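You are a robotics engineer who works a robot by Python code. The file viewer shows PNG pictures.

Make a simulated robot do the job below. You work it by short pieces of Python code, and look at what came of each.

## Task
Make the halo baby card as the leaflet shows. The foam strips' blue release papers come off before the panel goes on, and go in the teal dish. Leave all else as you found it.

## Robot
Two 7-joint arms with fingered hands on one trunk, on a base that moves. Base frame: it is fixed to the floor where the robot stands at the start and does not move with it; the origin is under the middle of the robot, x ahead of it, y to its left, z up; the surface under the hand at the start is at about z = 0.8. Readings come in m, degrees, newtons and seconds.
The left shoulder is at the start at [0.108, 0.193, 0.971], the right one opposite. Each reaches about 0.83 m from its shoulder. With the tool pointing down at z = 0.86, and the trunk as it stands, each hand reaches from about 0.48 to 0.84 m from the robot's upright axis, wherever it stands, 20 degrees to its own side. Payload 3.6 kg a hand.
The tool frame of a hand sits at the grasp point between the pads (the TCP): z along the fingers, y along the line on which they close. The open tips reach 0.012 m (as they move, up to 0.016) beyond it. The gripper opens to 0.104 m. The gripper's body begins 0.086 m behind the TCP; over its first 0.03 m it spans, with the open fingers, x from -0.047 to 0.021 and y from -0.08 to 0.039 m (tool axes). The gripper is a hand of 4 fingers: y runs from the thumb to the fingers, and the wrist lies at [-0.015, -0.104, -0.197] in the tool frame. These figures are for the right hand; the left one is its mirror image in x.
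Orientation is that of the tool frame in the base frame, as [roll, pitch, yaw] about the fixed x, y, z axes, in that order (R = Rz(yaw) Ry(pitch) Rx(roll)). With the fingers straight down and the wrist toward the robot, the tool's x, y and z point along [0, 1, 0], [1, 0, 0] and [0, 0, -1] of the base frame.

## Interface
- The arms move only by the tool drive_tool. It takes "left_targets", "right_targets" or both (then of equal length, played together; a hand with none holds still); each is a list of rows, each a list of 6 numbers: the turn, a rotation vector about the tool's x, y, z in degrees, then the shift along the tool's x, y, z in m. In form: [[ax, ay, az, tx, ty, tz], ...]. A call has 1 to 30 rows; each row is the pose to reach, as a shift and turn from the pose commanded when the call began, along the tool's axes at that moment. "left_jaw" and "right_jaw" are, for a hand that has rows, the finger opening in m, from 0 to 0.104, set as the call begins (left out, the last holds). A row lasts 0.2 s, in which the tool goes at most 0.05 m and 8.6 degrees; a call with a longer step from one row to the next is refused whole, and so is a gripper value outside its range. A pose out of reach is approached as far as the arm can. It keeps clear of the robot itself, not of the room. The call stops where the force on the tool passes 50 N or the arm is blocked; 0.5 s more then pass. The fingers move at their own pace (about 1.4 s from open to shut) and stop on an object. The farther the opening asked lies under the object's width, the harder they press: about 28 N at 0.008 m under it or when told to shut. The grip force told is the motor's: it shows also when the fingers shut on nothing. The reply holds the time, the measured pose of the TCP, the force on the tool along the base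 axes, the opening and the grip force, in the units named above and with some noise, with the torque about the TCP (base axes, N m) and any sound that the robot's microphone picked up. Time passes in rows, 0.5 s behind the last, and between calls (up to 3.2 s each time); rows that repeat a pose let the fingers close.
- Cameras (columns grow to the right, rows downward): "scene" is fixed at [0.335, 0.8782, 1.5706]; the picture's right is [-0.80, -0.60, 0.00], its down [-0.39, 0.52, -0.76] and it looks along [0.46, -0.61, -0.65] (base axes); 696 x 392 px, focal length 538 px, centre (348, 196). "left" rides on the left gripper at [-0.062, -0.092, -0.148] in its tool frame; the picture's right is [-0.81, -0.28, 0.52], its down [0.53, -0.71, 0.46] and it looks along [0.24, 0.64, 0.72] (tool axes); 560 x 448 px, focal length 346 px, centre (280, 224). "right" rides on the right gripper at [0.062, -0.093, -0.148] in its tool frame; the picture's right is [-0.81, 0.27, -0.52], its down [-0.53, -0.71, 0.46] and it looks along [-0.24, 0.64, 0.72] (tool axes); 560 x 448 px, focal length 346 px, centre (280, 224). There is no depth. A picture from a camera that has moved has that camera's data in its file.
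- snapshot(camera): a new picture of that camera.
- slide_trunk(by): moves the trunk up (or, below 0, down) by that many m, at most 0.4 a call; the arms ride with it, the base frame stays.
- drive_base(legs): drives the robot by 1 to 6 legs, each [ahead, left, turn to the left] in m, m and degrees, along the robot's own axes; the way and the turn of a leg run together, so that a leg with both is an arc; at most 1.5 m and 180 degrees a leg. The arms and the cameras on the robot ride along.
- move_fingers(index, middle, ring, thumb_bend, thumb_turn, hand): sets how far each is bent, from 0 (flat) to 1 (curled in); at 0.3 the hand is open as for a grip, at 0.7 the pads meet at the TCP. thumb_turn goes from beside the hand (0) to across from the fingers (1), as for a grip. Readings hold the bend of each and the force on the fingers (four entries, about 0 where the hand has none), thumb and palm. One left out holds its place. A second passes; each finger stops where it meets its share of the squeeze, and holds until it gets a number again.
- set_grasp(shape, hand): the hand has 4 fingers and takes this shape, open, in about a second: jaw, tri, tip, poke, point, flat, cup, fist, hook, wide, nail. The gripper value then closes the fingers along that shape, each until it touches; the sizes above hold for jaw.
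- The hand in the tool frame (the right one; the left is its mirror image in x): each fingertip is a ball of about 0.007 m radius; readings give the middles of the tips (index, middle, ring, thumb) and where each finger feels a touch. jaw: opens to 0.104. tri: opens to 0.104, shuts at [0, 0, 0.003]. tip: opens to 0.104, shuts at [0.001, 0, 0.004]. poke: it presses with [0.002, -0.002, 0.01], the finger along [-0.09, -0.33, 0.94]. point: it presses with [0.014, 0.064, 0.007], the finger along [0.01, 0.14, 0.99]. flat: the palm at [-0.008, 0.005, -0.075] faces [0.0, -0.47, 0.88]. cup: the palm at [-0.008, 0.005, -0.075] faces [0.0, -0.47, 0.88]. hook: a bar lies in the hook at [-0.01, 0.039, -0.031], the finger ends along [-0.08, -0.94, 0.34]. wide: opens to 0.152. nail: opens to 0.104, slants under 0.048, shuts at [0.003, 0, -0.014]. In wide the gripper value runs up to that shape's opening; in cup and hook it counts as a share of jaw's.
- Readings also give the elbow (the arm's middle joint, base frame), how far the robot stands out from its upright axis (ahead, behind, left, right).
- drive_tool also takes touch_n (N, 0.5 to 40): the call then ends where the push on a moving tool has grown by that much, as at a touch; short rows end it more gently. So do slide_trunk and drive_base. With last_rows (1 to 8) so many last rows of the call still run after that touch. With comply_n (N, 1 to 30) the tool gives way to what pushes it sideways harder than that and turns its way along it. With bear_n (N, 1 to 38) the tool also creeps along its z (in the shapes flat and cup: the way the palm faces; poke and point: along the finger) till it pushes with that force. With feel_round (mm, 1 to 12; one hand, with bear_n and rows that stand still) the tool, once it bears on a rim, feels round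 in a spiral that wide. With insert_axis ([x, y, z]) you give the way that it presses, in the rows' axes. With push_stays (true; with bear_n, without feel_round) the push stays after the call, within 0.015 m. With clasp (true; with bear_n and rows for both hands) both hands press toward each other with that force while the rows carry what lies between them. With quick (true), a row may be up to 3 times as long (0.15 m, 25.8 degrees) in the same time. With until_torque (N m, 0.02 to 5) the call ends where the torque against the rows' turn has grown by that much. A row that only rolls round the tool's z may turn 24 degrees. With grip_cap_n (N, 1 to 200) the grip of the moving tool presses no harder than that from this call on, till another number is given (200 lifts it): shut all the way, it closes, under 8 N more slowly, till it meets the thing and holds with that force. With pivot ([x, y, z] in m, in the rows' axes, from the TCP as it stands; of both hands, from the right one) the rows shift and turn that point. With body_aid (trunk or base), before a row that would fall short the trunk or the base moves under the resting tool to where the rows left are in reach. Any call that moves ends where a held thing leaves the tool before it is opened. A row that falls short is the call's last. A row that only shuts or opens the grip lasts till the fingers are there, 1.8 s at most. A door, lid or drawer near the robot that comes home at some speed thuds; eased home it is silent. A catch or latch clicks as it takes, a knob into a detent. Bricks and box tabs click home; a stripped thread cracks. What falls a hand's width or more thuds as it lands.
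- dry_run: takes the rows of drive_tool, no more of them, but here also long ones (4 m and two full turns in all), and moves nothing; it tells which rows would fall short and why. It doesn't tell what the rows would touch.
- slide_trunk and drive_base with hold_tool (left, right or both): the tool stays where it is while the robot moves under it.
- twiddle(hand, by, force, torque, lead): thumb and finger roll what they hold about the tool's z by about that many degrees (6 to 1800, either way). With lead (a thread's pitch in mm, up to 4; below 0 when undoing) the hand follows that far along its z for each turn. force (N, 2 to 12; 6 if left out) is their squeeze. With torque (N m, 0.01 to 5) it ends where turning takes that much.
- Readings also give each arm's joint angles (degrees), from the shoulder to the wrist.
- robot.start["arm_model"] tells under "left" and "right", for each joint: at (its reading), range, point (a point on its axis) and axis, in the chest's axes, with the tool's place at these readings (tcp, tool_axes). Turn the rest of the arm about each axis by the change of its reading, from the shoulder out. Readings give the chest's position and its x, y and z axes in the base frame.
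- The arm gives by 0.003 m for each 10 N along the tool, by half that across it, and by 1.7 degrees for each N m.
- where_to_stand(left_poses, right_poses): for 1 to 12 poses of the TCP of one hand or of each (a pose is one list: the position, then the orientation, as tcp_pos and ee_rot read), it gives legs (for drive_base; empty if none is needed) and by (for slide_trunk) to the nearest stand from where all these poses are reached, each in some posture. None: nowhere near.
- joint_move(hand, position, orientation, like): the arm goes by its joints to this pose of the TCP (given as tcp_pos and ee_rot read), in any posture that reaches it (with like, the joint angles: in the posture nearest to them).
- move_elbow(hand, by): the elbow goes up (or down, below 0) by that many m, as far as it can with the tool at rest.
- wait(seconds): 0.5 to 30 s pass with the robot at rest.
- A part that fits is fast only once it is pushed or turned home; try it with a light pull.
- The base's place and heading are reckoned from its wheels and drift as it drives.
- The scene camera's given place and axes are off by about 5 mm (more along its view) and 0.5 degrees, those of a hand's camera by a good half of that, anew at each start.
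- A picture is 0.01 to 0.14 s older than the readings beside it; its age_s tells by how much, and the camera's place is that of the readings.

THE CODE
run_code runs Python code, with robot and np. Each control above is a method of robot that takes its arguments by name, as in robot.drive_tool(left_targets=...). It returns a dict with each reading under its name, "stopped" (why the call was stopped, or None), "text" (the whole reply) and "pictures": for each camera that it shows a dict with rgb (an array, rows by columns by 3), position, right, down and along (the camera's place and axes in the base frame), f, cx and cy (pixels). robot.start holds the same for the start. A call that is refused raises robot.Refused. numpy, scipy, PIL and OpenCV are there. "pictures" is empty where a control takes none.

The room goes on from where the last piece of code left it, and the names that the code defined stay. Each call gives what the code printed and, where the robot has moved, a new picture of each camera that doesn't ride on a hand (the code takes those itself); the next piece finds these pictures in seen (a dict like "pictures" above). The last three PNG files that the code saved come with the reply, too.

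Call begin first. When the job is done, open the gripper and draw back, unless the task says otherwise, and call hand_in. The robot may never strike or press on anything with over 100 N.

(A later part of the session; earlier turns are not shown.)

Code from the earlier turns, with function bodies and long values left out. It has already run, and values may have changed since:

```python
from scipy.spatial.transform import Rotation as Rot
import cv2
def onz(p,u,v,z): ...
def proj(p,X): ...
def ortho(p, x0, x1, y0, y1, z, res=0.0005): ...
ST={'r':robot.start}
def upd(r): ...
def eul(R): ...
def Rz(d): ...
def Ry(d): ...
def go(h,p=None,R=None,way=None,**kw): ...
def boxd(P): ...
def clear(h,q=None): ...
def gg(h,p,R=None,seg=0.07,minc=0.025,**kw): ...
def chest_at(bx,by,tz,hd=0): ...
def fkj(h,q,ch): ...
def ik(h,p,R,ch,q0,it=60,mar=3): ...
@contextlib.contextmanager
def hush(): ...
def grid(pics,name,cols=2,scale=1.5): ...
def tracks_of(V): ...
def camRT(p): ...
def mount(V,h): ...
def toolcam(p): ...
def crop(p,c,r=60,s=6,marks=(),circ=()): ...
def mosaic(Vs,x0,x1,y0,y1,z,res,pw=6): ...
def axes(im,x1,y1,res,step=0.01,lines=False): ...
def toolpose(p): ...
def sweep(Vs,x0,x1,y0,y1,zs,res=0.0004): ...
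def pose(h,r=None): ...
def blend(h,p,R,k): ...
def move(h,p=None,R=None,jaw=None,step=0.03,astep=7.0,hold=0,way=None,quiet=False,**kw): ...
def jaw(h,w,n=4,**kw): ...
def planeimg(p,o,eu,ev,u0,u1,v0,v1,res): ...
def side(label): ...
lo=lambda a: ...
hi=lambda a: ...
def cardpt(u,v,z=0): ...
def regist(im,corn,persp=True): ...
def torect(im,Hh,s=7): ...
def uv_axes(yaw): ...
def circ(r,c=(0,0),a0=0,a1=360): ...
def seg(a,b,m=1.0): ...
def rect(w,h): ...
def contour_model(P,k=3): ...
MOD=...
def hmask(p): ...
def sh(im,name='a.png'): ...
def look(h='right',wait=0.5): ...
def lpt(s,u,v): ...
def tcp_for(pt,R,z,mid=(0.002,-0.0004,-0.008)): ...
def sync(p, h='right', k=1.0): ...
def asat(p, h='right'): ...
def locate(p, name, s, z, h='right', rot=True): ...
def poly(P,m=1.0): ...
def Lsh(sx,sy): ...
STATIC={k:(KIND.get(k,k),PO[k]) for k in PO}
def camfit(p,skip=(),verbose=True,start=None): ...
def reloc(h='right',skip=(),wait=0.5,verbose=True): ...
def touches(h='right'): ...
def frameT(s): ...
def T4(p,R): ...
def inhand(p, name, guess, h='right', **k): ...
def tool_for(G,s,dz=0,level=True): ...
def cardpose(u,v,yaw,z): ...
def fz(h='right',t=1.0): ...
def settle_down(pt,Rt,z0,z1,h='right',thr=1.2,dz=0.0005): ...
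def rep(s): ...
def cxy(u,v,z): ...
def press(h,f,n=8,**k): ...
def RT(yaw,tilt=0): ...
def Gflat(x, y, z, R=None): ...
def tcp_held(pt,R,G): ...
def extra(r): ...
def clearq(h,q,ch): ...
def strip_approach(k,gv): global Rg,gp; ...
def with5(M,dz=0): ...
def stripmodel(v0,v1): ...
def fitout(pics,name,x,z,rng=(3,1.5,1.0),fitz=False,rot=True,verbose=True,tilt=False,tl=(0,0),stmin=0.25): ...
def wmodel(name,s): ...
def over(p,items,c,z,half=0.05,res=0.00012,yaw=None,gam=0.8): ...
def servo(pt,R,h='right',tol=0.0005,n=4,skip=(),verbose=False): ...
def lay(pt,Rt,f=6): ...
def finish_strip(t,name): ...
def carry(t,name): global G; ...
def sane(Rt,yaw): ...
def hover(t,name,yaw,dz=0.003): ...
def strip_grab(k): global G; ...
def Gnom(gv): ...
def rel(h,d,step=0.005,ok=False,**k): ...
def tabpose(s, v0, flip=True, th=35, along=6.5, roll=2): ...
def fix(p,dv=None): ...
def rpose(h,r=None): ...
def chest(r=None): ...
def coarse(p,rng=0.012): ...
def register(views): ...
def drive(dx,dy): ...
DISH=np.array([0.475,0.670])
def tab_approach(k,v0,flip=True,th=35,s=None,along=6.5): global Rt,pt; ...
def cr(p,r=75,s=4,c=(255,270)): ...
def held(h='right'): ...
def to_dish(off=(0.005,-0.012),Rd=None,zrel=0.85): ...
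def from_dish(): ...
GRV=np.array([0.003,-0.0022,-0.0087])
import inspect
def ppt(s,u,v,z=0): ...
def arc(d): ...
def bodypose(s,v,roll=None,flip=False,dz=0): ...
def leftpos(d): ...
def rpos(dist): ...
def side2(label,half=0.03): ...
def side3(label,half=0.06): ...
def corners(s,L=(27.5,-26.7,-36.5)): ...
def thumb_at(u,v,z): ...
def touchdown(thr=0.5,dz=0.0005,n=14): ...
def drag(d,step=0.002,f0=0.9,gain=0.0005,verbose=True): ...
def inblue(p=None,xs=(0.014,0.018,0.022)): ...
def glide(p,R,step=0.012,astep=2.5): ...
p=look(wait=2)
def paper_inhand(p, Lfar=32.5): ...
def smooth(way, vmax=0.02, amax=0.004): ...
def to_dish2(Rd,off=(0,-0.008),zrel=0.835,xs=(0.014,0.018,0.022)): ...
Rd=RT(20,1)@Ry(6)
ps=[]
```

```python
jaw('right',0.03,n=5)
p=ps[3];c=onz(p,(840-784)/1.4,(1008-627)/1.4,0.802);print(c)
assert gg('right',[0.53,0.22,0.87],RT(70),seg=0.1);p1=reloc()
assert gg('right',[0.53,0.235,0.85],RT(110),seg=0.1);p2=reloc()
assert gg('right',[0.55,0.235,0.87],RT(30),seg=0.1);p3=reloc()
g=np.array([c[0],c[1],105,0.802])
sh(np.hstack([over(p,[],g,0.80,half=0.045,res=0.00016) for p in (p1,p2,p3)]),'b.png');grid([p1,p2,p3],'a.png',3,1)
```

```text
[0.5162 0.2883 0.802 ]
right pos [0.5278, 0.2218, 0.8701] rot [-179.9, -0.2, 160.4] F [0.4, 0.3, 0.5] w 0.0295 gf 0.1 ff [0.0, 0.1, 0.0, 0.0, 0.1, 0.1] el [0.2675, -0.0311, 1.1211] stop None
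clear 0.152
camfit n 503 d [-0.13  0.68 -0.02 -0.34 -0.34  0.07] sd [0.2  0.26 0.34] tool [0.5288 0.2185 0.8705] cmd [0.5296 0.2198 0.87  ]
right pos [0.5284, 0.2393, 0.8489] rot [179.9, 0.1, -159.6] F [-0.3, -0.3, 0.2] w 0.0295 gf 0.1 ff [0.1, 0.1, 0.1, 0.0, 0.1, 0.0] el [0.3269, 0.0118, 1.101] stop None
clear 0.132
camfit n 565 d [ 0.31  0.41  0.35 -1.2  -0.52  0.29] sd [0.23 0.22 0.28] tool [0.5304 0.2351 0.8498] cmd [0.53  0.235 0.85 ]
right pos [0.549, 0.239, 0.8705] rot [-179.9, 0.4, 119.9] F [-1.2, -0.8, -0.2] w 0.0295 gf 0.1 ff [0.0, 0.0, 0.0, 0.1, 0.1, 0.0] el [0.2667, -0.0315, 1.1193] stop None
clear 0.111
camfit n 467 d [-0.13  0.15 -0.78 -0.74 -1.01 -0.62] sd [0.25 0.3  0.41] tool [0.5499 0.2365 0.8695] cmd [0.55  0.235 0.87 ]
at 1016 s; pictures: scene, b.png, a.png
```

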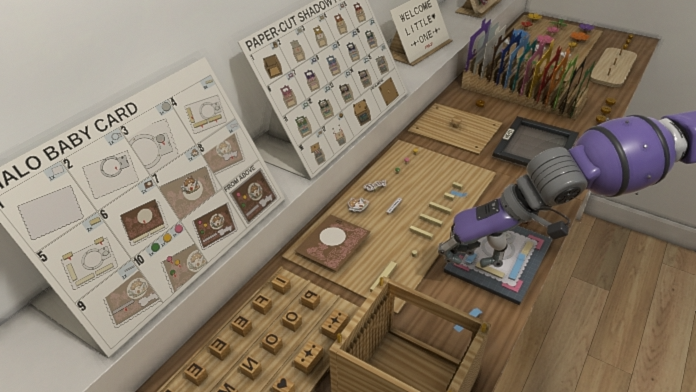

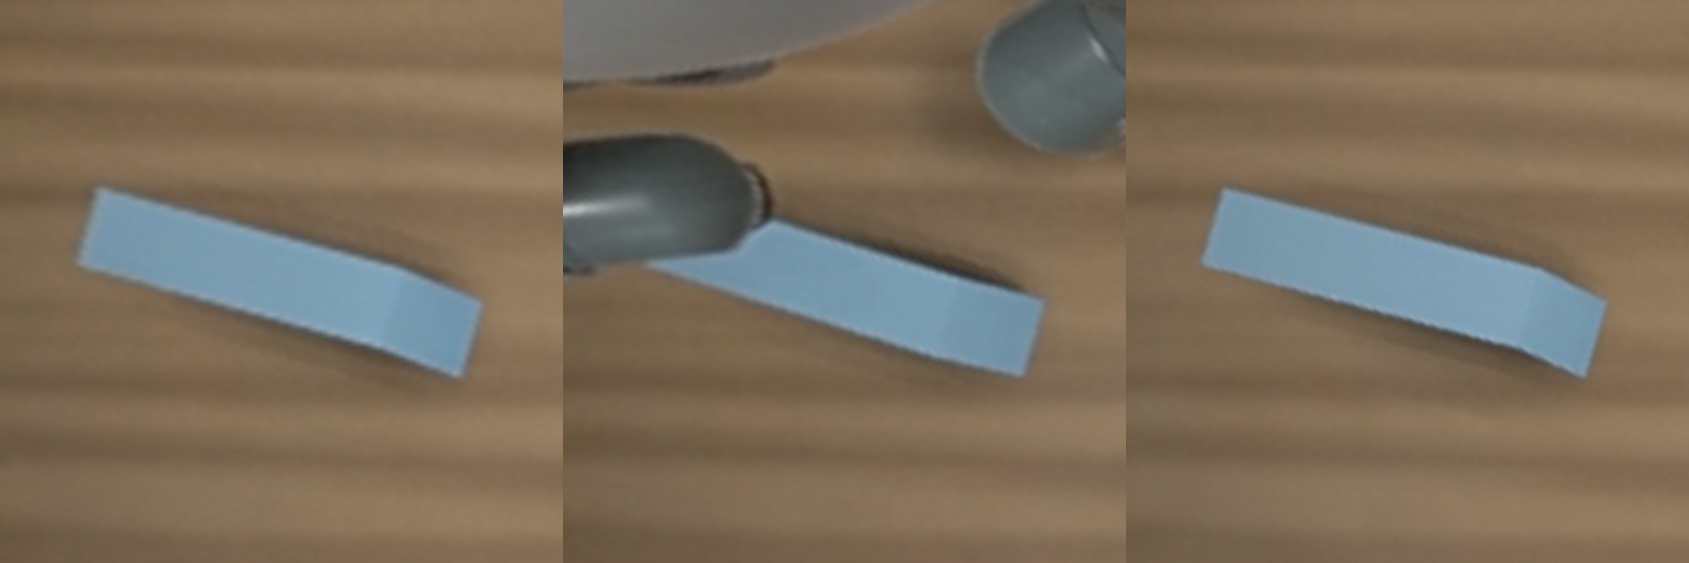

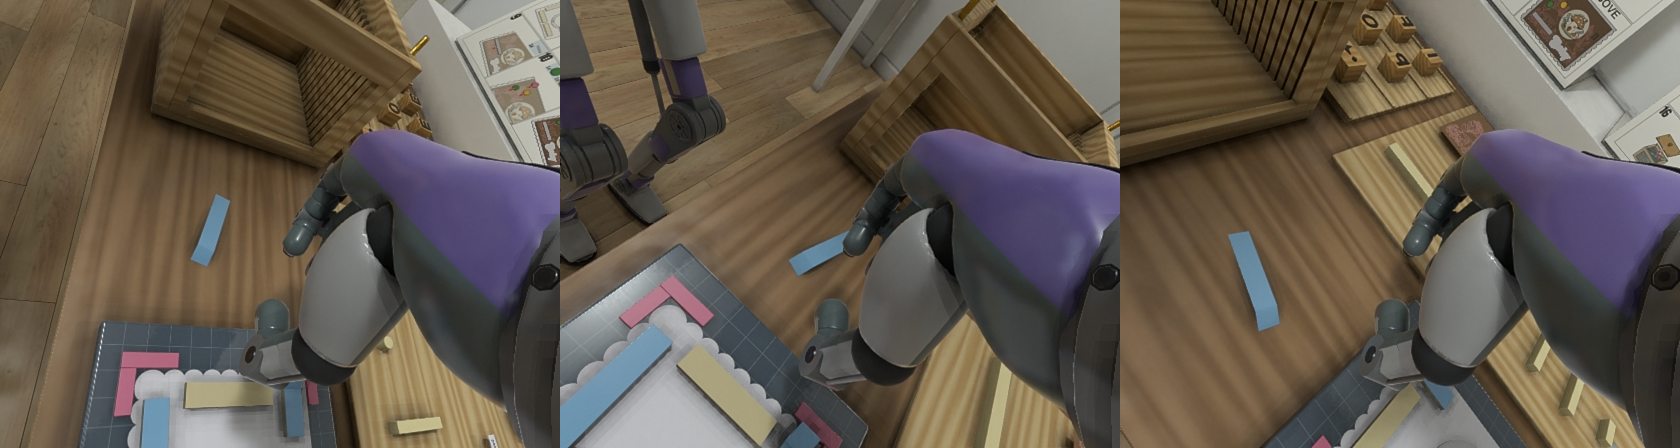

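```python
MOD['longU']=MOD['long']*[1,1,1,1,-1];MOD['shortU']=MOD['short']*[1,1,1,1,-1]
g=np.array([0.5175,0.2935,78,0.8033,0,-0.11])
s=fitout([p1,p2,p3],'longU',g[:3],g[3],rng=(4,3,2,1.5,1),fitz=True,tilt=True,tl=g[4:],stmin=0.5)
sh(np.hstack([over(p,[('longU',s)],s,0.803,half=0.045,res=0.00016) for p in (p1,p2,p3)]),'b.png')
for u,v,z in [(-6.35,27.5,0),(6.35,27.5,0),(-6.35,-26.7,0),(6.35,-26.7,0),(-6.35,-36.5,-7),(6.35,-36.5,-7)]: print(ppt(s,u,v,z).round(4))
sC=s.copy();sC[4]=0
STATIC['paperC']=('longU',sC)
pt,Rt=bodypose(sC,-6,flip=False,dz=-0.0003);print(pt,eul(Rt))
assert gg('right',[0.52,0.24,0.87],RT(150),seg=0.1)
assert gg('right',pt+[0,0,0.04],Rt,seg=0.025,minc=0.012)
jaw('right',0.019);p=reloc();sh(p['rgb'])
```

```text
fit longU [ 0.5172  0.2938 77.5638  0.8024  0.0283 -0.1137] n 425 med 0.15
[0.5169 0.3218 0.7991]
[0.5293 0.3191 0.7995]
[0.5052 0.2692 0.8052]
[0.5176 0.2665 0.8056]
[0.5031 0.2589 0.7994]
[0.5155 0.2562 0.7997]
[0.5139 0.2904 0.7939] [ 178.       -6.4883 -102.4362]
right pos [0.5207, 0.244, 0.8702] rot [-179.9, 0.1, -119.9] F [-0.2, 0.0, -0.2] w 0.0295 gf 0.0 ff [0.0, 0.0, 0.0, 0.0, 0.0, 0.0] el [0.3741, 0.0515, 1.1072] stop None
clear 0.109
right pos [0.5146, 0.2936, 0.8347] rot [178.2, -6.5, -102.6] F [0.8, 0.4, 0.0] w 0.0295 gf 0.0 ff [0.0, 0.1, 0.0, 0.1, 0.0, 0.0] el [0.4156, 0.122, 1.0914] stop None
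clear 0.027
camfit n 434 d [ 0.09 -0.01  0.79  0.38  0.01 -0.38] sd [0.25 0.22 0.31] tool [0.5149 0.2898 0.8344] cmd [0.5139 0.2904 0.8339]
at 1027 s; pictures: scene, b.png, a.png
```

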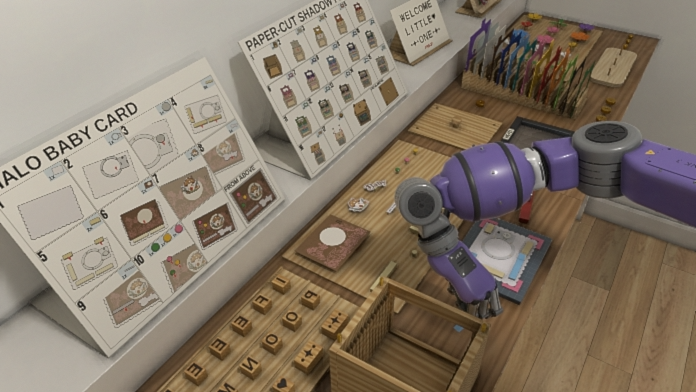

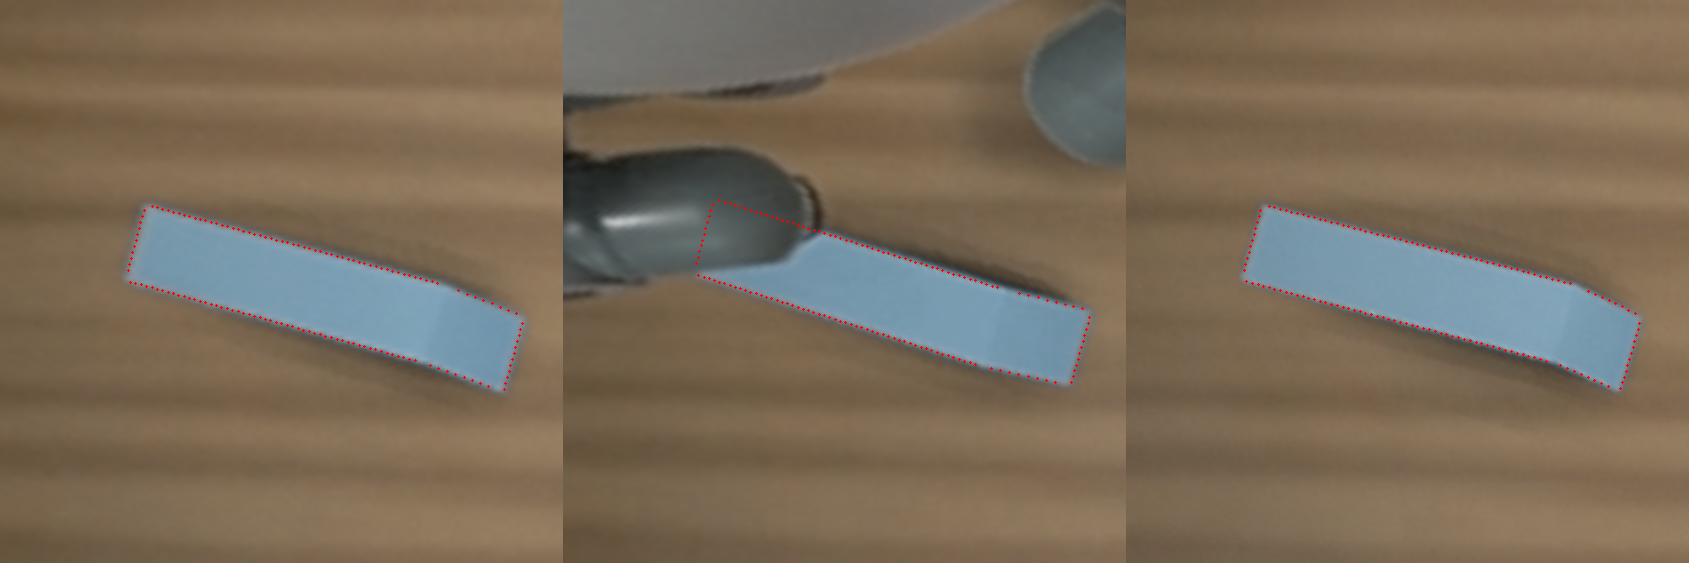

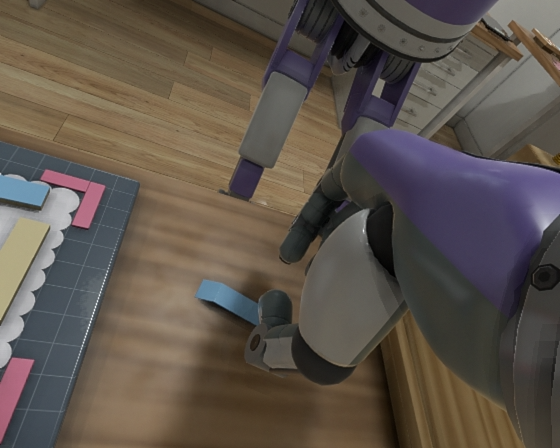

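```python
s2=sC.copy();s2[5]=-0.04;_,Rt=bodypose(s2,-6);pt=ppt(sC,0,-6)+[0,0,0.0001]-Rt@GRV;print(pt)
assert gg('right',pt+[0,0,0.02],Rt,seg=0.01,minc=0.012);p=reloc()
assert gg('right',pt+[0,0,0.007],Rt,seg=0.007,minc=0.012,step=0.004);p=reloc()
p=servo(pt,Rt,tol=0.0005);touches();a0=cr(p);print(clear('right'))
r=jaw('right',0.0,n=8,grip_cap_n=1);touches()
r=upd(robot.wait(seconds=1));touches()
p=look(wait=0);grid([a0,cr(p)],'a.png',2,1)
```

```text
[0.514  0.2911 0.7944]
right pos [0.5142, 0.2942, 0.8152] rot [177.9, -2.2, -102.4] F [0.1, 0.3, 1.1] w 0.0196 gf 0.1 ff [0.0, 0.0, 0.1, 0.0, 0.0, 0.0] el [0.4107, 0.1147, 1.0766] stop None
clear 0.026
camfit n 369 d [-0.04  0.11  0.62 -0.67  0.59 -0.58] sd [0.23 0.2  0.28] tool [0.5142 0.2906 0.8143] cmd [0.514  0.2911 0.8144]
right pos [0.5128, 0.2946, 0.8012] rot [177.9, -2.3, -102.0] F [0.6, 0.2, 0.7] w 0.0196 gf 0.0 ff [0.0, 0.0, 0.0, 0.0, 0.1, 0.0] el [0.4075, 0.1193, 1.0697] stop None
clear 0.018
camfit n 354 d [-0.39  0.27 -0.27 -1.35  0.98 -0.54] sd [0.21 0.19 0.25] tool [0.5133 0.2911 0.8011] cmd [0.514  0.2911 0.8014]
servo err mm [-0.47 -0.   -0.22] its 1
w 0.0196 gf 0.0 ff [0.1, 0.1, 0.0, 0.1, 0.0, 0.0] touch None tips [[0.0028, 0.0171, -0.0131], [0.0021, -0.0183, -0.0149]] F [0.5, -0.3, -0.5] None
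0.015310793973339662
w 0.0062 gf 1.1 ff [1.7, 0.0, 0.1, 0.0, 1.0, 0.0] touch [[0.0019, 0.0035, -0.0086], None, None, [0.0025, -0.0089, -0.0073]] tips [[0.0038, 0.0079, -0.0126], [0.0024, -0.0136, -0.0152]] F [-0.6, -0.6, 0.1] stopped in row 3 (right hand): the held thing left the tool; the commanded pose is now the measured one
w 0.0055 gf 1.2 ff [1.3, 0.0, 0.0, 0.0, 1.3, 0.0] touch [[0.0026, 0.0032, -0.0077], None, None, [0.0027, -0.0092, -0.0094]] tips [[0.0038, 0.0079, -0.0126], [0.0024, -0.0136, -0.0152]] F [0.8, -0.6, 1.7] None
at 1036 s; pictures: scene, a.png
```

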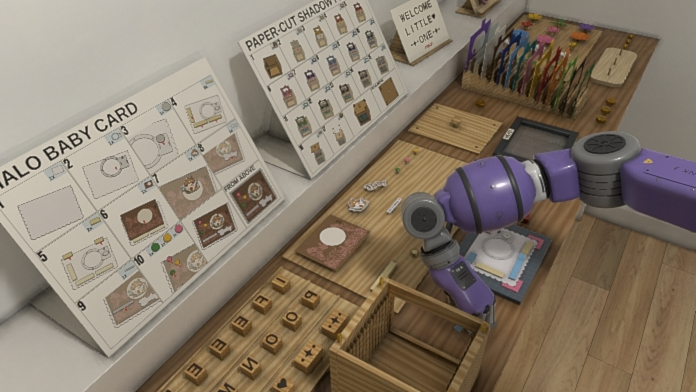

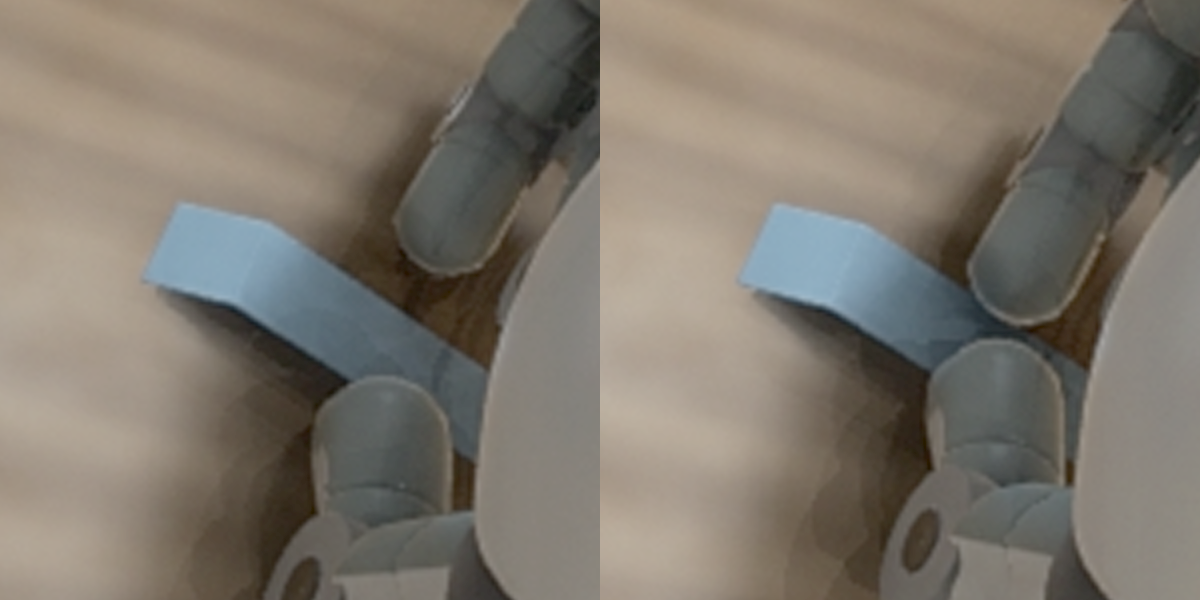

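```python
del STATIC['paperC']
pc,Rc=pose('right');glide(pc+[0,0,0.004],Rc,step=0.001);touches()
smooth([(pc+[0,0,0.012],Rc),(pc+[0.005,-0.04,0.025],RT(165,2))],vmax=0.008);touches();ims=[cr(look(wait=0))]
pc,Rc=pose('right');smooth([([0.52,0.25,0.825],RT(95,2))],vmax=0.02);touches();ims.append(cr(look(wait=0)))
smooth([([0.52,0.24,0.83],RT(25,2))],vmax=0.02);touches();ims.append(cr(look(wait=0)))
grid(ims,'a.png',3,0.9)
```

```text
w 0.0042 gf 0.6 ff [1.1, 0.1, 0.0, 0.1, 1.9, 0.0] touch [[0.0021, 0.0031, -0.0082], None, None, [0.0047, -0.0088, -0.0083]] tips [[0.0038, 0.0079, -0.0126], [0.0024, -0.0136, -0.0152]] F [0.5, -0.3, 0.3] None
right pos [0.5126, 0.2933, 0.7971] rot [177.9, -2.2, -102.4] F [-0.2, 0.3, -0.3] w 0.0 gf 0.9 ff [0.1, 0.1, 0.0, 0.0, 0.0, 0.1] el [0.4116, 0.1205, 1.0723] stop stopped in row 2 (right hand): the held thing left the tool; the commanded pose is now the measured one
w 0.0 gf 0.9 ff [0.0, 0.0, 0.0, 0.0, 0.1, 0.0] touch None tips [[0.0041, 0.0042, -0.0143], [0.002, -0.0079, -0.0148]] F [0.5, 0.0, 0.6] None
w 0.0 gf 0.7 ff [0.1, 0.1, 0.1, 0.0, 0.0, 0.0] touch None tips [[0.0041, 0.0042, -0.0143], [0.002, -0.0079, -0.0148]] F [-0.1, 0.3, 0.5] None
w 0.0 gf 0.9 ff [0.0, 0.1, 0.1, 0.0, 0.0, 0.1] touch None tips [[0.0041, 0.0042, -0.0143], [0.002, -0.0079, -0.0148]] F [0.1, 0.3, 0.0] None
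at 1050 s; pictures: scene, a.png
```

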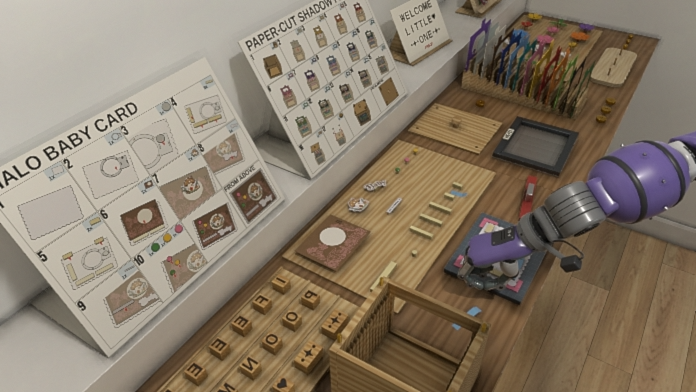

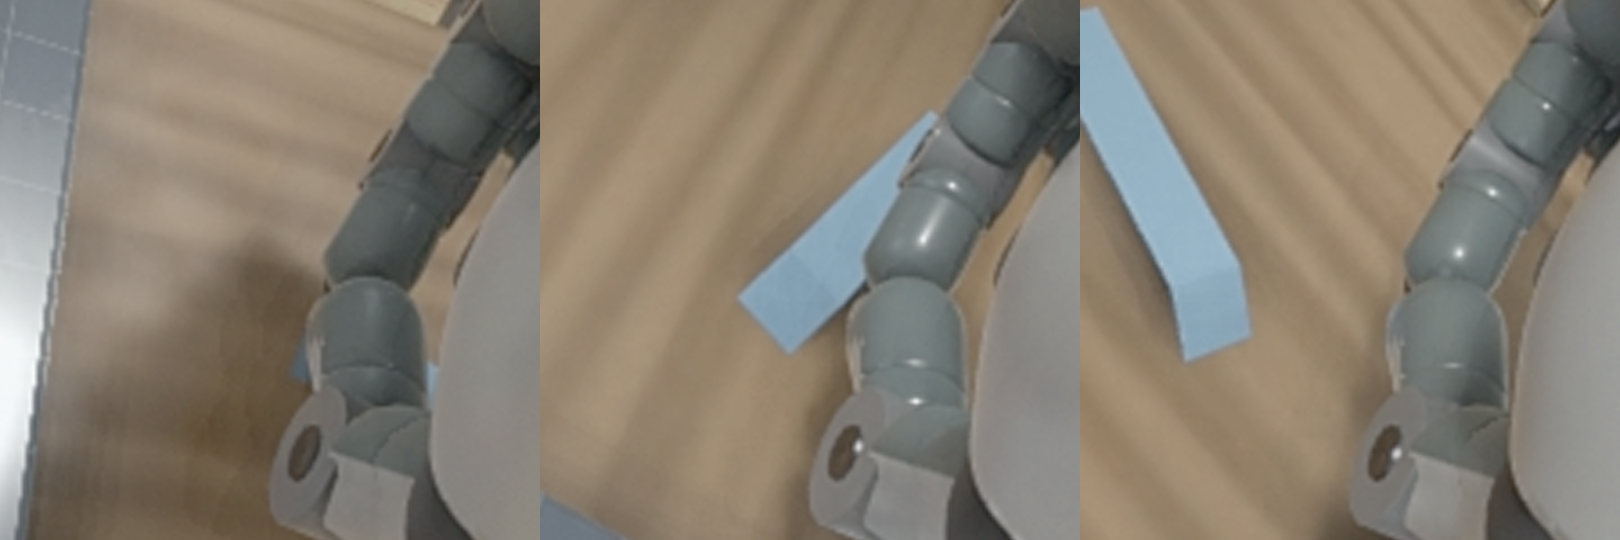

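```python
def tent_pick(g,model='longU',v=-6,flip=False,wcmd=0.0042,pitch=-0.04,views=None,cap=1.5,dz=0.0001):
    global sP,pt,Rt
    jaw('right',0.019,n=5);ps=[]
    for pp,RR in views:
        with hush(): assert gg('right',pp,RR,seg=0.1)
        ps.append(reloc(verbose=False))
    sP=fitout(ps,model,g[:3],g[3],rng=(4,3,2,1.5,1),fitz=True,tilt=True,tl=g[4:],stmin=0.5)
    sh(np.hstack([over(p,[(model,sP)],sP,sP[3],half=0.045,res=0.0002) for p in ps]),'b.png');return ps
ps=tent_pick(sC,views=[([0.55,0.235,0.86],RT(30)),([0.53,0.22,0.86],RT(80)),([0.51,0.245,0.85],RT(150))])
```

```text
fit longU [ 0.5207  0.2914 75.7814  0.803   0.0313 -0.1101] n 335 med 0.17
at 1061 s; pictures: scene, b.png
```

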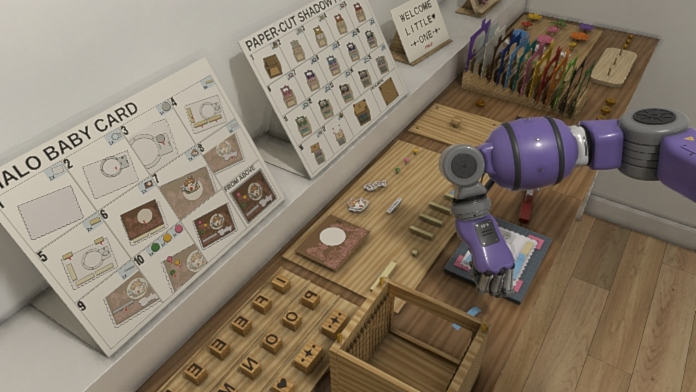

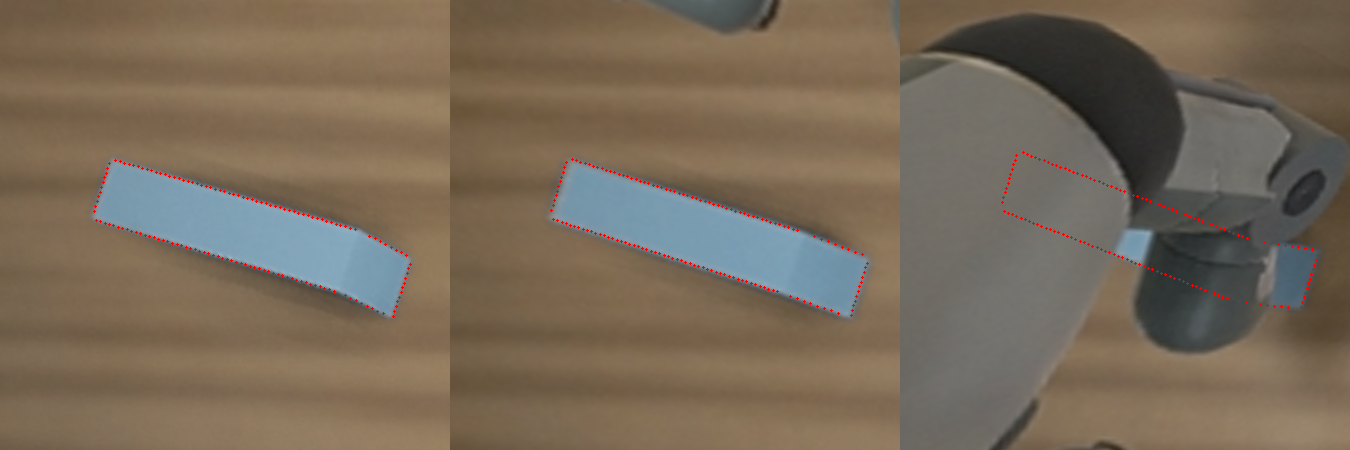

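```python
def st(): 
    r=ST['r'];f=r['right_finger forces'];return (r['right_grip_width'],r['right_grip_force'],f[0],f[4])
def cage(s,model,v,flip,wcmd,pitch=None,dz=0.0001,cap=1.5,minc=0.012):
    global pt,Rt
    s=s.copy();STATIC['tmp']=(model,s)
    s2=s.copy()
    if pitch is not None: s2[5]=pitch
    _,Rt=bodypose(s2,v,flip=flip);pt=ppt(s,0,v)+[0,0,dz]-Rt@GRV
    with hush():
        assert gg('right',pt+[0,0,0.04],Rt,seg=0.03,minc=minc)
        assert gg('right',pt+[0,0,0.02],Rt,seg=0.01,minc=minc);p=reloc()
        assert gg('right',pt+[0,0,0.007],Rt,seg=0.007,minc=minc,step=0.004);p=reloc()
    p=servo(pt,Rt,tol=0.0005);touches();a0=cr(p);del STATIC['tmp']
    r=jaw('right',wcmd,n=8,grip_cap_n=cap);touches()
    r=upd(robot.wait(seconds=1));touches()
    return a0
sP[4]=0
ims=[cage(sP,'longU',-6,False,0.0045,-0.04)]
pc,Rc=pose('right');log=[]
for k in range(4): glide(pose('right')[0]+[0,0,0.001],Rc,step=0.001);log.append(st())
glide(pc+[0,0,0.012],Rc,step=0.002);log.append(st());ims.append(cr(look(wait=0)))
for k in range(3): upd(robot.wait(seconds=1.5));log.append(st())
ims.append(cr(look(wait=0)));print(log);grid(ims,'a.png',3,0.9)
```

```text
servo err mm [-0.33  0.16 -0.25] its 3
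w 0.0186 gf 0.1 ff [0.1, 0.1, 0.1, 0.0, 0.0, 0.0] touch None tips [[0.0031, 0.0173, -0.0141], [0.0021, -0.0172, -0.0156]] F [-0.2, 1.0, 1.0] None
w 0.0057 gf 1.4 ff [0.7, 0.0, 0.0, 0.1, 1.0, 0.0] touch [[0.0018, 0.004, -0.008], None, None, [0.0009, -0.0082, -0.0093]] tips [[0.0044, 0.0086, -0.0133], [0.0021, -0.0119, -0.0159]] F [-0.4, -0.2, -0.1] stopped in row 3 (right hand): the held thing left the tool; the commanded pose is now the measured one
w 0.0055 gf 1.6 ff [1.6, 0.0, 0.0, 0.0, 1.8, 0.1] touch [[0.002, 0.0037, -0.008], None, None, [0.0008, -0.0087, -0.0082]] tips [[0.0044, 0.0086, -0.0133], [0.0019, -0.0125, -0.0152]] F [1.0, 0.4, 0.7] None
[(0.0056, 1.8, 1.1, 1.7), (0.0055, 1.4, 1.1, 1.5), (0.0055, 1.4, 1.0, 1.7), (0.0055, 1.6, 0.9, 1.6), (0.0055, 1.5, 1.0, 1.6), (0.0055, 1.2, 0.9, 1.5), (0.0055, 1.5, 1.0, 1.6), (0.0055, 1.0, 1.0, 1.6)]
at 1081 s; pictures: scene, a.png
```

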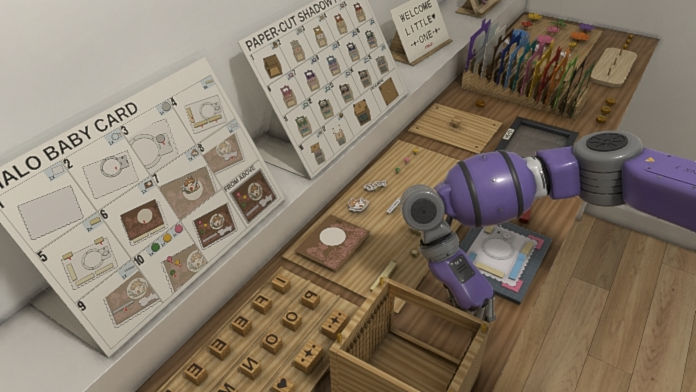

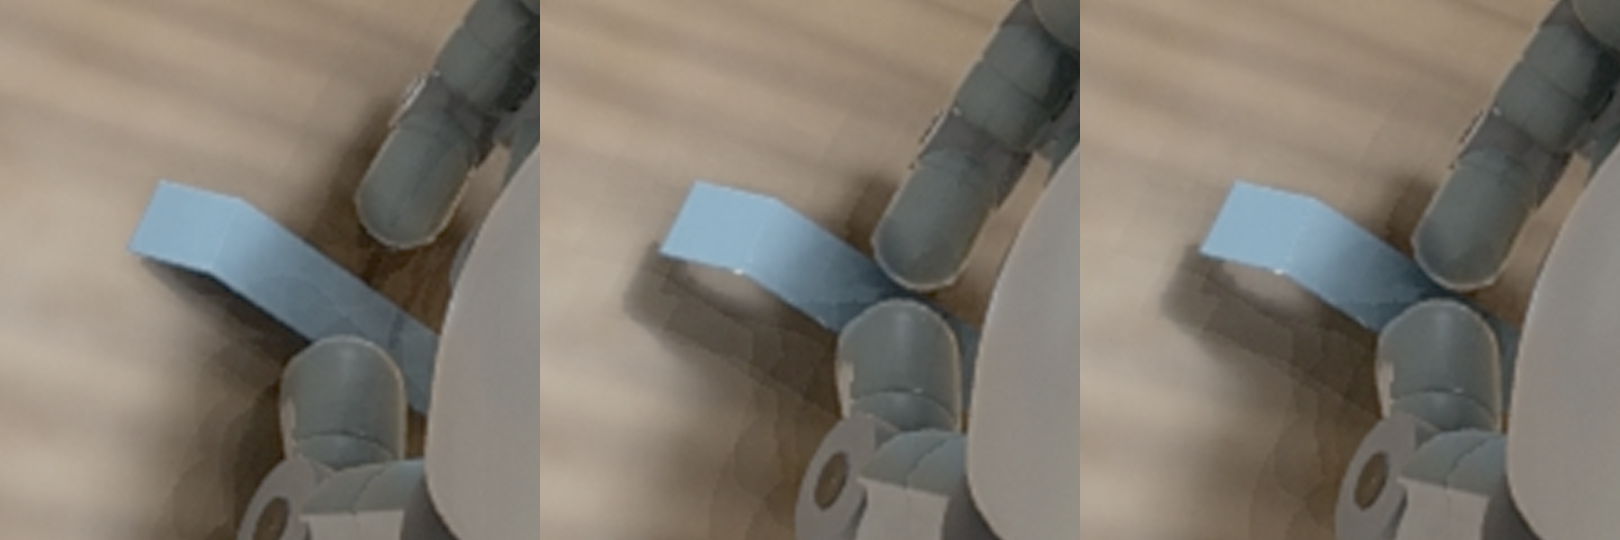

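```python
pc,Rc=pose('right');log=[]
smooth([(pc+[0,-0.02,0.004],Rc),([0.52,0.255,0.815],RT(160,2))],vmax=0.008);log.append(st())
if held(): smooth([([0.52,0.26,0.818],RT(95,2))],vmax=0.02);log.append(st())
if held(): smooth([([0.53,0.24,0.83],RT(25,2))],vmax=0.02);log.append(st())
print(log);touches();sh(cr(look(wait=0)))
```

```text
[(0.0055, 1.6, 0.9, 1.5), (0.0055, 1.4, 1.0, 1.7), (0.0049, 1.1, 2.2, 2.1)]
w 0.0049 gf 1.1 ff [2.2, 0.0, 0.1, 0.1, 2.1, 0.0] touch [[0.002, 0.0033, -0.0089], None, None, [0.0046, -0.0096, -0.0084]] tips [[0.0036, 0.0081, -0.0143], [0.0019, -0.0125, -0.0152]] F [0.9, -0.1, 0.4] None
at 1093 s; pictures: scene, a.png
```

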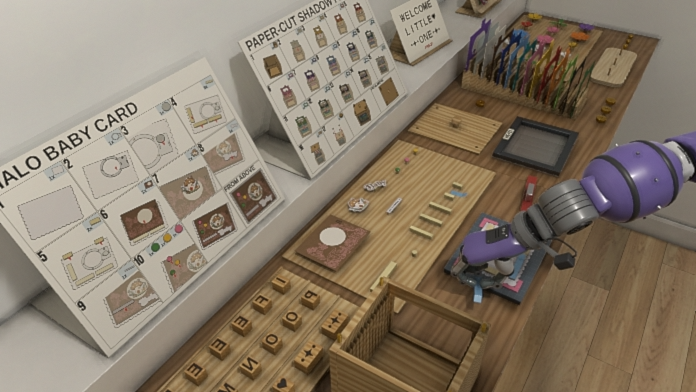

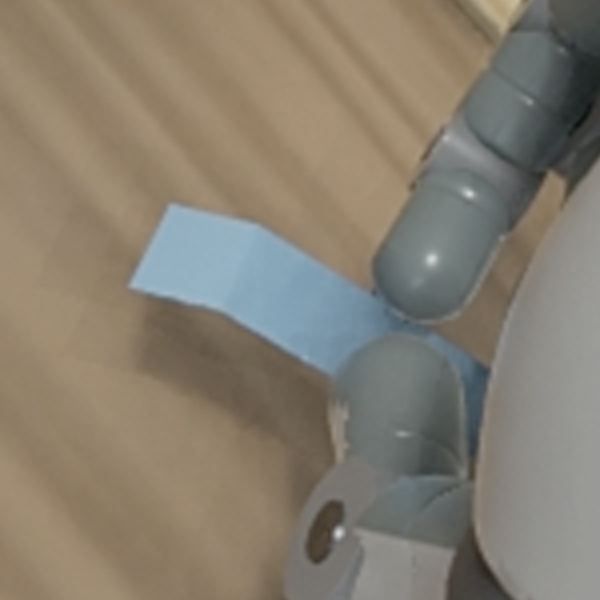

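```python
def drop_in_dish(Rd,zrel=0.825,off=(0,-0.005)):
    c=np.array([DISH[0]+off[0],DISH[1]+off[1]]);z=pose('right')[0][2]
    while z>zrel+1e-4 and clear('right')>0.022:
        z=max(zrel,z-0.01);r=glide([c[0],c[1],z],Rd,step=0.005)
    print('z',z,'clear',clear('right'),st());a=look(wait=0)
    r=jaw('right',0.022,n=6);print(extra(r)[1:])
    move('right',[c[0],c[1],0.93],Rd,step=0.015,quiet=True);p=look();grid([a,p],'a.png',2,1.5)
Rd=RT(25,2)
ok=to_dish2(Rd,off=(0,-0.005));print(st())
if ok: drop_in_dish(Rd)
```

```text
right pos [0.5301, 0.2376, 0.9173] rot [177.9, -0.1, 115.4] F [-0.2, -0.2, -0.3] w 0.0061 gf 0.0 ff [0.0, 0.0, 0.0, 0.1, 0.1, 0.1] el [0.2447, -0.0399, 1.127] stop stopped in row 7 (right hand): the held thing left the tool; the commanded pose is now the measured one
False [166. 145. 102.] w 0.0061 clear 0.194
(0.0061, 0.0, 0.1, 0.1)
at 1096 s; pictures: scene, b.png, a.png
```

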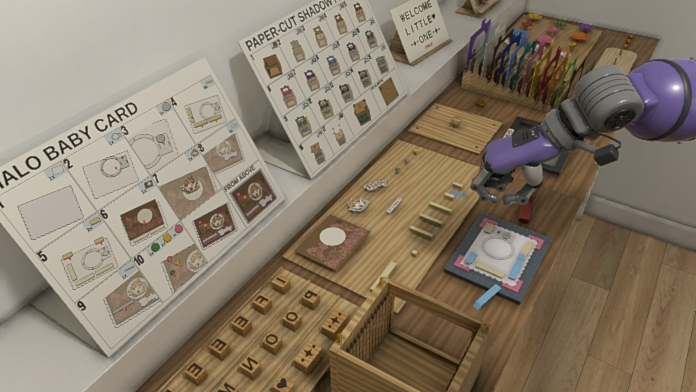

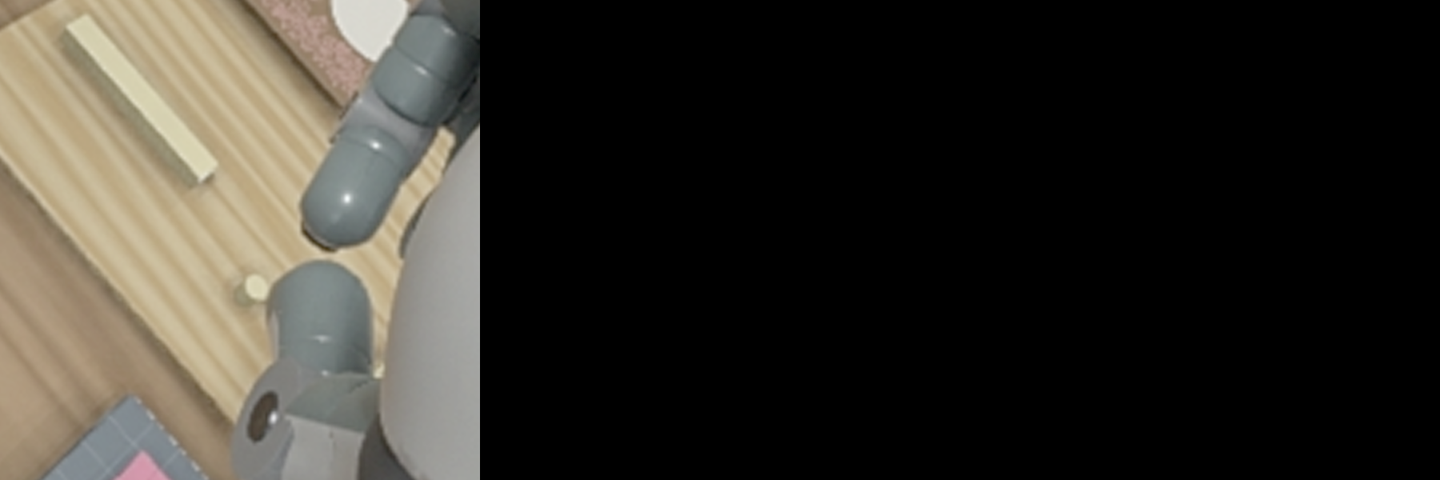

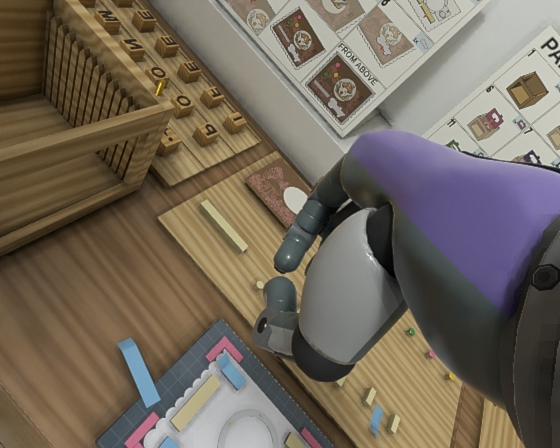

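```python
jaw('right',0.03,n=5);ps=[]
for pp,RR in [([0.56,0.24,0.98],RT(30,-10)),([0.53,0.24,0.95],RT(80,-5))]:
    with hush(): assert gg('right',pp,RR,seg=0.1)
    ps.append(reloc())
with hush(): assert gg('right',[0.53,0.25,1.05],RT(30),seg=0.1);assert gg('right',[0.52,0.45,1.05],RT(25),seg=0.1)
pdv=[]
for pp,RR in [([0.52,0.62,1.02],RT(25,-10)),([0.52,0.64,0.95],RT(25,-5)),([0.50,0.66,1.0],RT(35,5))]:
    with hush(): assert gg('right',pp,RR,seg=0.1)
    pdv.append(look())
from_dish()
res=0.0004
sh(axes(mosaic(ps,0.38,0.70,0.14,0.46,0.80,res),0.70,0.46,res,0.02),'a.png')
res=0.0003
sh(np.hstack([axes(ortho(p,0.39,0.57,0.58,0.76,0.816,res),0.57,0.76,res,0.02) for p in pdv]),'b.png')
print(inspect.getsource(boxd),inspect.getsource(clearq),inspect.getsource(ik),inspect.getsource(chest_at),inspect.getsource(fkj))
```

```text
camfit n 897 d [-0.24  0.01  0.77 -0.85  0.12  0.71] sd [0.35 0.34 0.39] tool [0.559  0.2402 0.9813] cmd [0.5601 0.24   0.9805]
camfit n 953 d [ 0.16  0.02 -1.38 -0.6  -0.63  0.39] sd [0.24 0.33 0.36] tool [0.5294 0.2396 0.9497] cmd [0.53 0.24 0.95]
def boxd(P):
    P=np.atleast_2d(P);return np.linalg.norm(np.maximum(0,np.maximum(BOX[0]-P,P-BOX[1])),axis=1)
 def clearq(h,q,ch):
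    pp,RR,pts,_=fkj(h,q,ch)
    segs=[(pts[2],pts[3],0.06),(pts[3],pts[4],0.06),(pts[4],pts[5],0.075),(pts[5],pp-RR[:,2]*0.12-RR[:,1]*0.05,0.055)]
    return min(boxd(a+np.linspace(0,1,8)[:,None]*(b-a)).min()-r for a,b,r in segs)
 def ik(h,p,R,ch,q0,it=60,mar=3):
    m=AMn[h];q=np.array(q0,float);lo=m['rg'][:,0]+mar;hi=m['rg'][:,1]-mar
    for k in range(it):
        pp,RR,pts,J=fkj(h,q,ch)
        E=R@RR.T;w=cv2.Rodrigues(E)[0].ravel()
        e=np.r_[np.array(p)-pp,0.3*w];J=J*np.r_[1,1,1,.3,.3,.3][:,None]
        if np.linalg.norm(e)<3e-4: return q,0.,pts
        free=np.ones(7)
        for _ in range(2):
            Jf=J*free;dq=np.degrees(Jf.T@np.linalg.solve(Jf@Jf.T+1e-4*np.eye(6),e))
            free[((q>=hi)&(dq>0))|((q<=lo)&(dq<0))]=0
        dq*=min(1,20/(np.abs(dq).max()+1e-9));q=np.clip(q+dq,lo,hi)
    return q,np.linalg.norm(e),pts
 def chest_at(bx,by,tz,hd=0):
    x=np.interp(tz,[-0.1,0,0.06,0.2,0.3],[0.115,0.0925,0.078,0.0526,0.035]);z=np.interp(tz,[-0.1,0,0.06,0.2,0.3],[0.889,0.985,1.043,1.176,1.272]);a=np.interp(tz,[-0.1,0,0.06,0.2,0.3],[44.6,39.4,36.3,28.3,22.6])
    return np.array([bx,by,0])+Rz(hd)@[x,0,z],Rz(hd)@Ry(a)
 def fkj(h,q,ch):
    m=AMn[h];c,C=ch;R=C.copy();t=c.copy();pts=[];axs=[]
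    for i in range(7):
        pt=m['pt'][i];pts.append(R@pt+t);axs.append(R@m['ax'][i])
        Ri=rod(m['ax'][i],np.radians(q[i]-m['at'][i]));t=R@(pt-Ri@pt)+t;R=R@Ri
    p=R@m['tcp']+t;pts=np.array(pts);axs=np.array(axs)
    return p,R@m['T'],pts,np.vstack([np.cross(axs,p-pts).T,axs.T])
at 1119 s; pictures: scene, a.png, b.png
```

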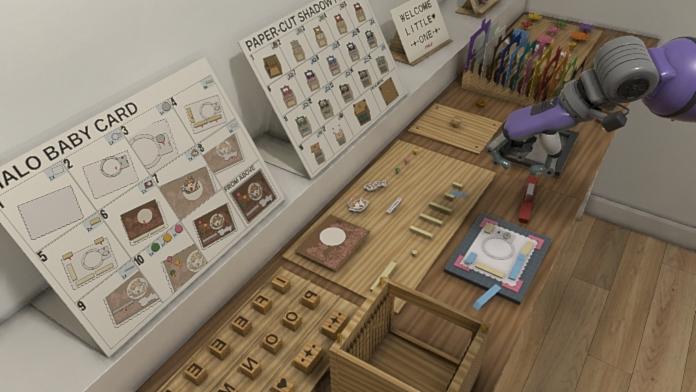

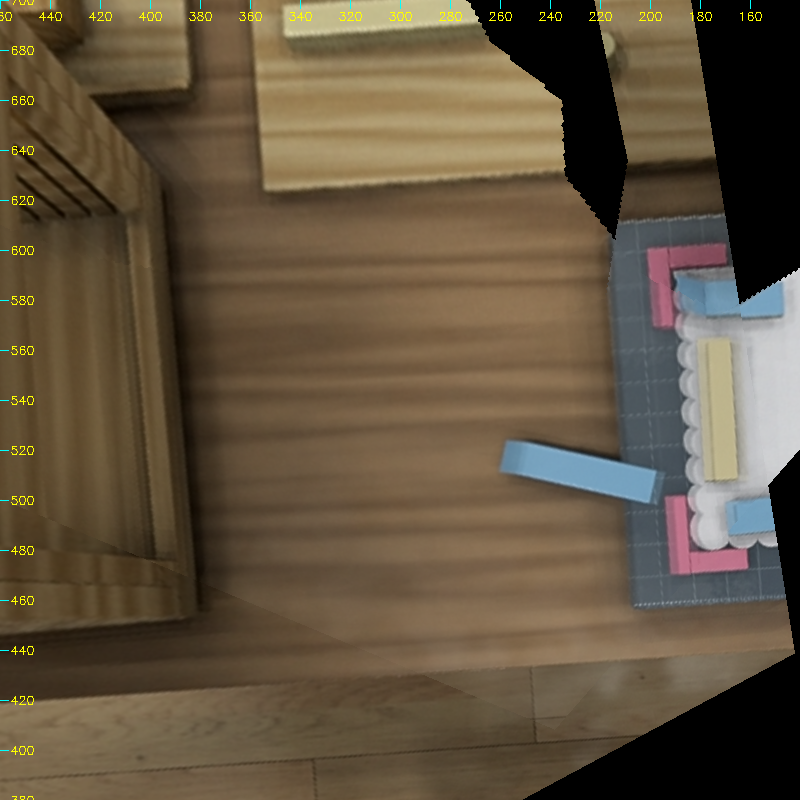

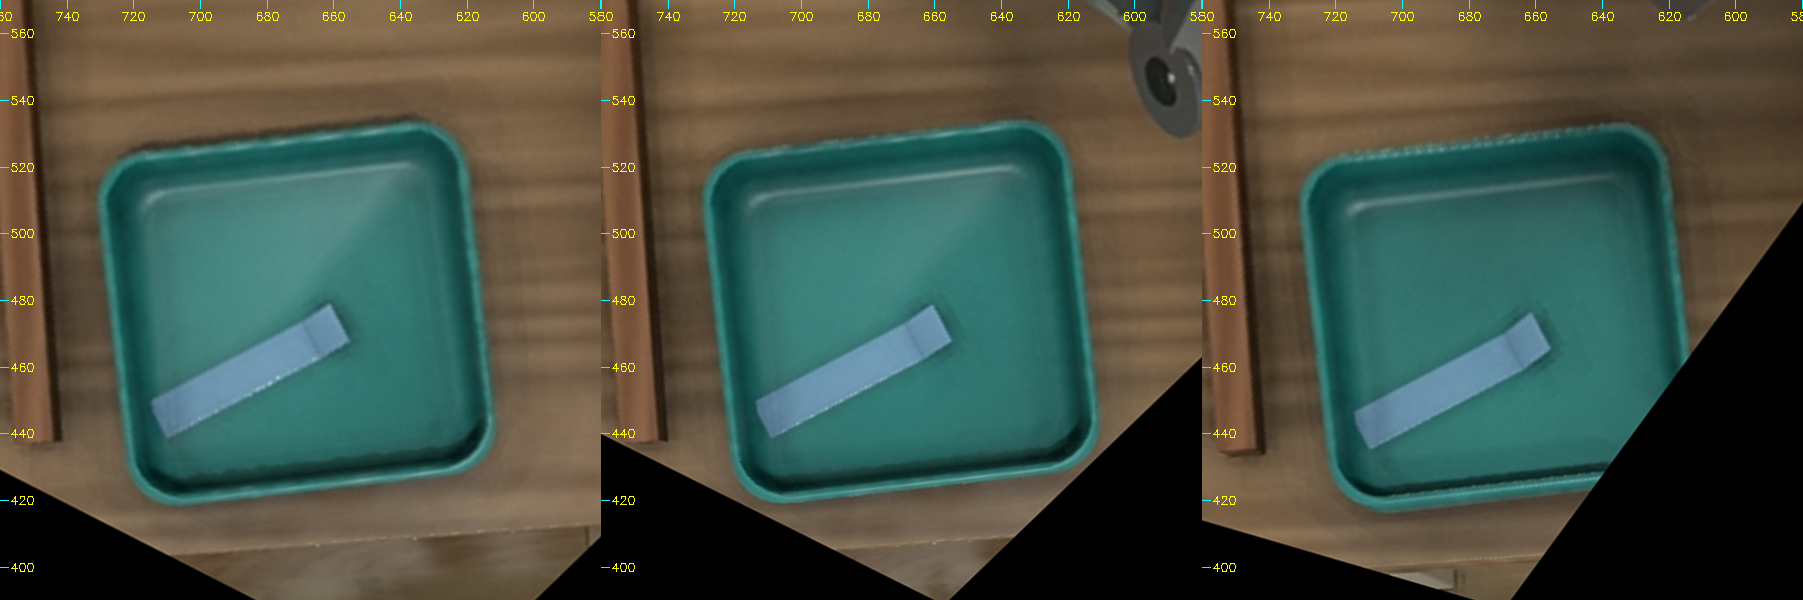

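```python
DISH0=np.array([0.4765,0.671,5.5]);PD0=pdv
assert gg('right',[0.50,0.15,1.03],RT(10))
drive(0,-0.20)
p=register([([0.57,0.06,0.92],RT(10)),([0.58,0.09,0.88],RT(50))])
print(ST['r']['trunk travel left (down, up)'],pose('left')[0])
```

```text
right pos [0.5007, 0.1528, 1.0304] rot [179.8, -0.1, 100.0] F [0.3, -0.5, -0.8] w 0.0296 gf 0.0 ff [0.0, 0.0, 0.0, 0.0, 0.2, 0.0] el [0.1801, -0.058, 1.1693] stop None
clear 0.249
[0.0686, 0.2464, -0.0] None
coarse [0.001 0.002 0.   ] fine [ 0.3  1.3 -0.5] [ 0.07 -0.11 -0.04]
coarse [0.003 0.001 0.   ] fine [ 2.5  1.4 -1.2] [ 0.   -0.11 -0.09]
OFF [0.0012 0.0012 0.    ] [ 0.      0.     -0.2723]
camfit n 2069 d [ 0.   -1.7  -0.58  1.13 -0.01 -1.12] sd [0.15 0.18 0.15] tool [0.582  0.0913 0.8805] cmd [0.5815 0.0922 0.8806]
[-0.397, 0.139] [0.3037 0.8853 1.1504]
at 1128 s; pictures: scene
```

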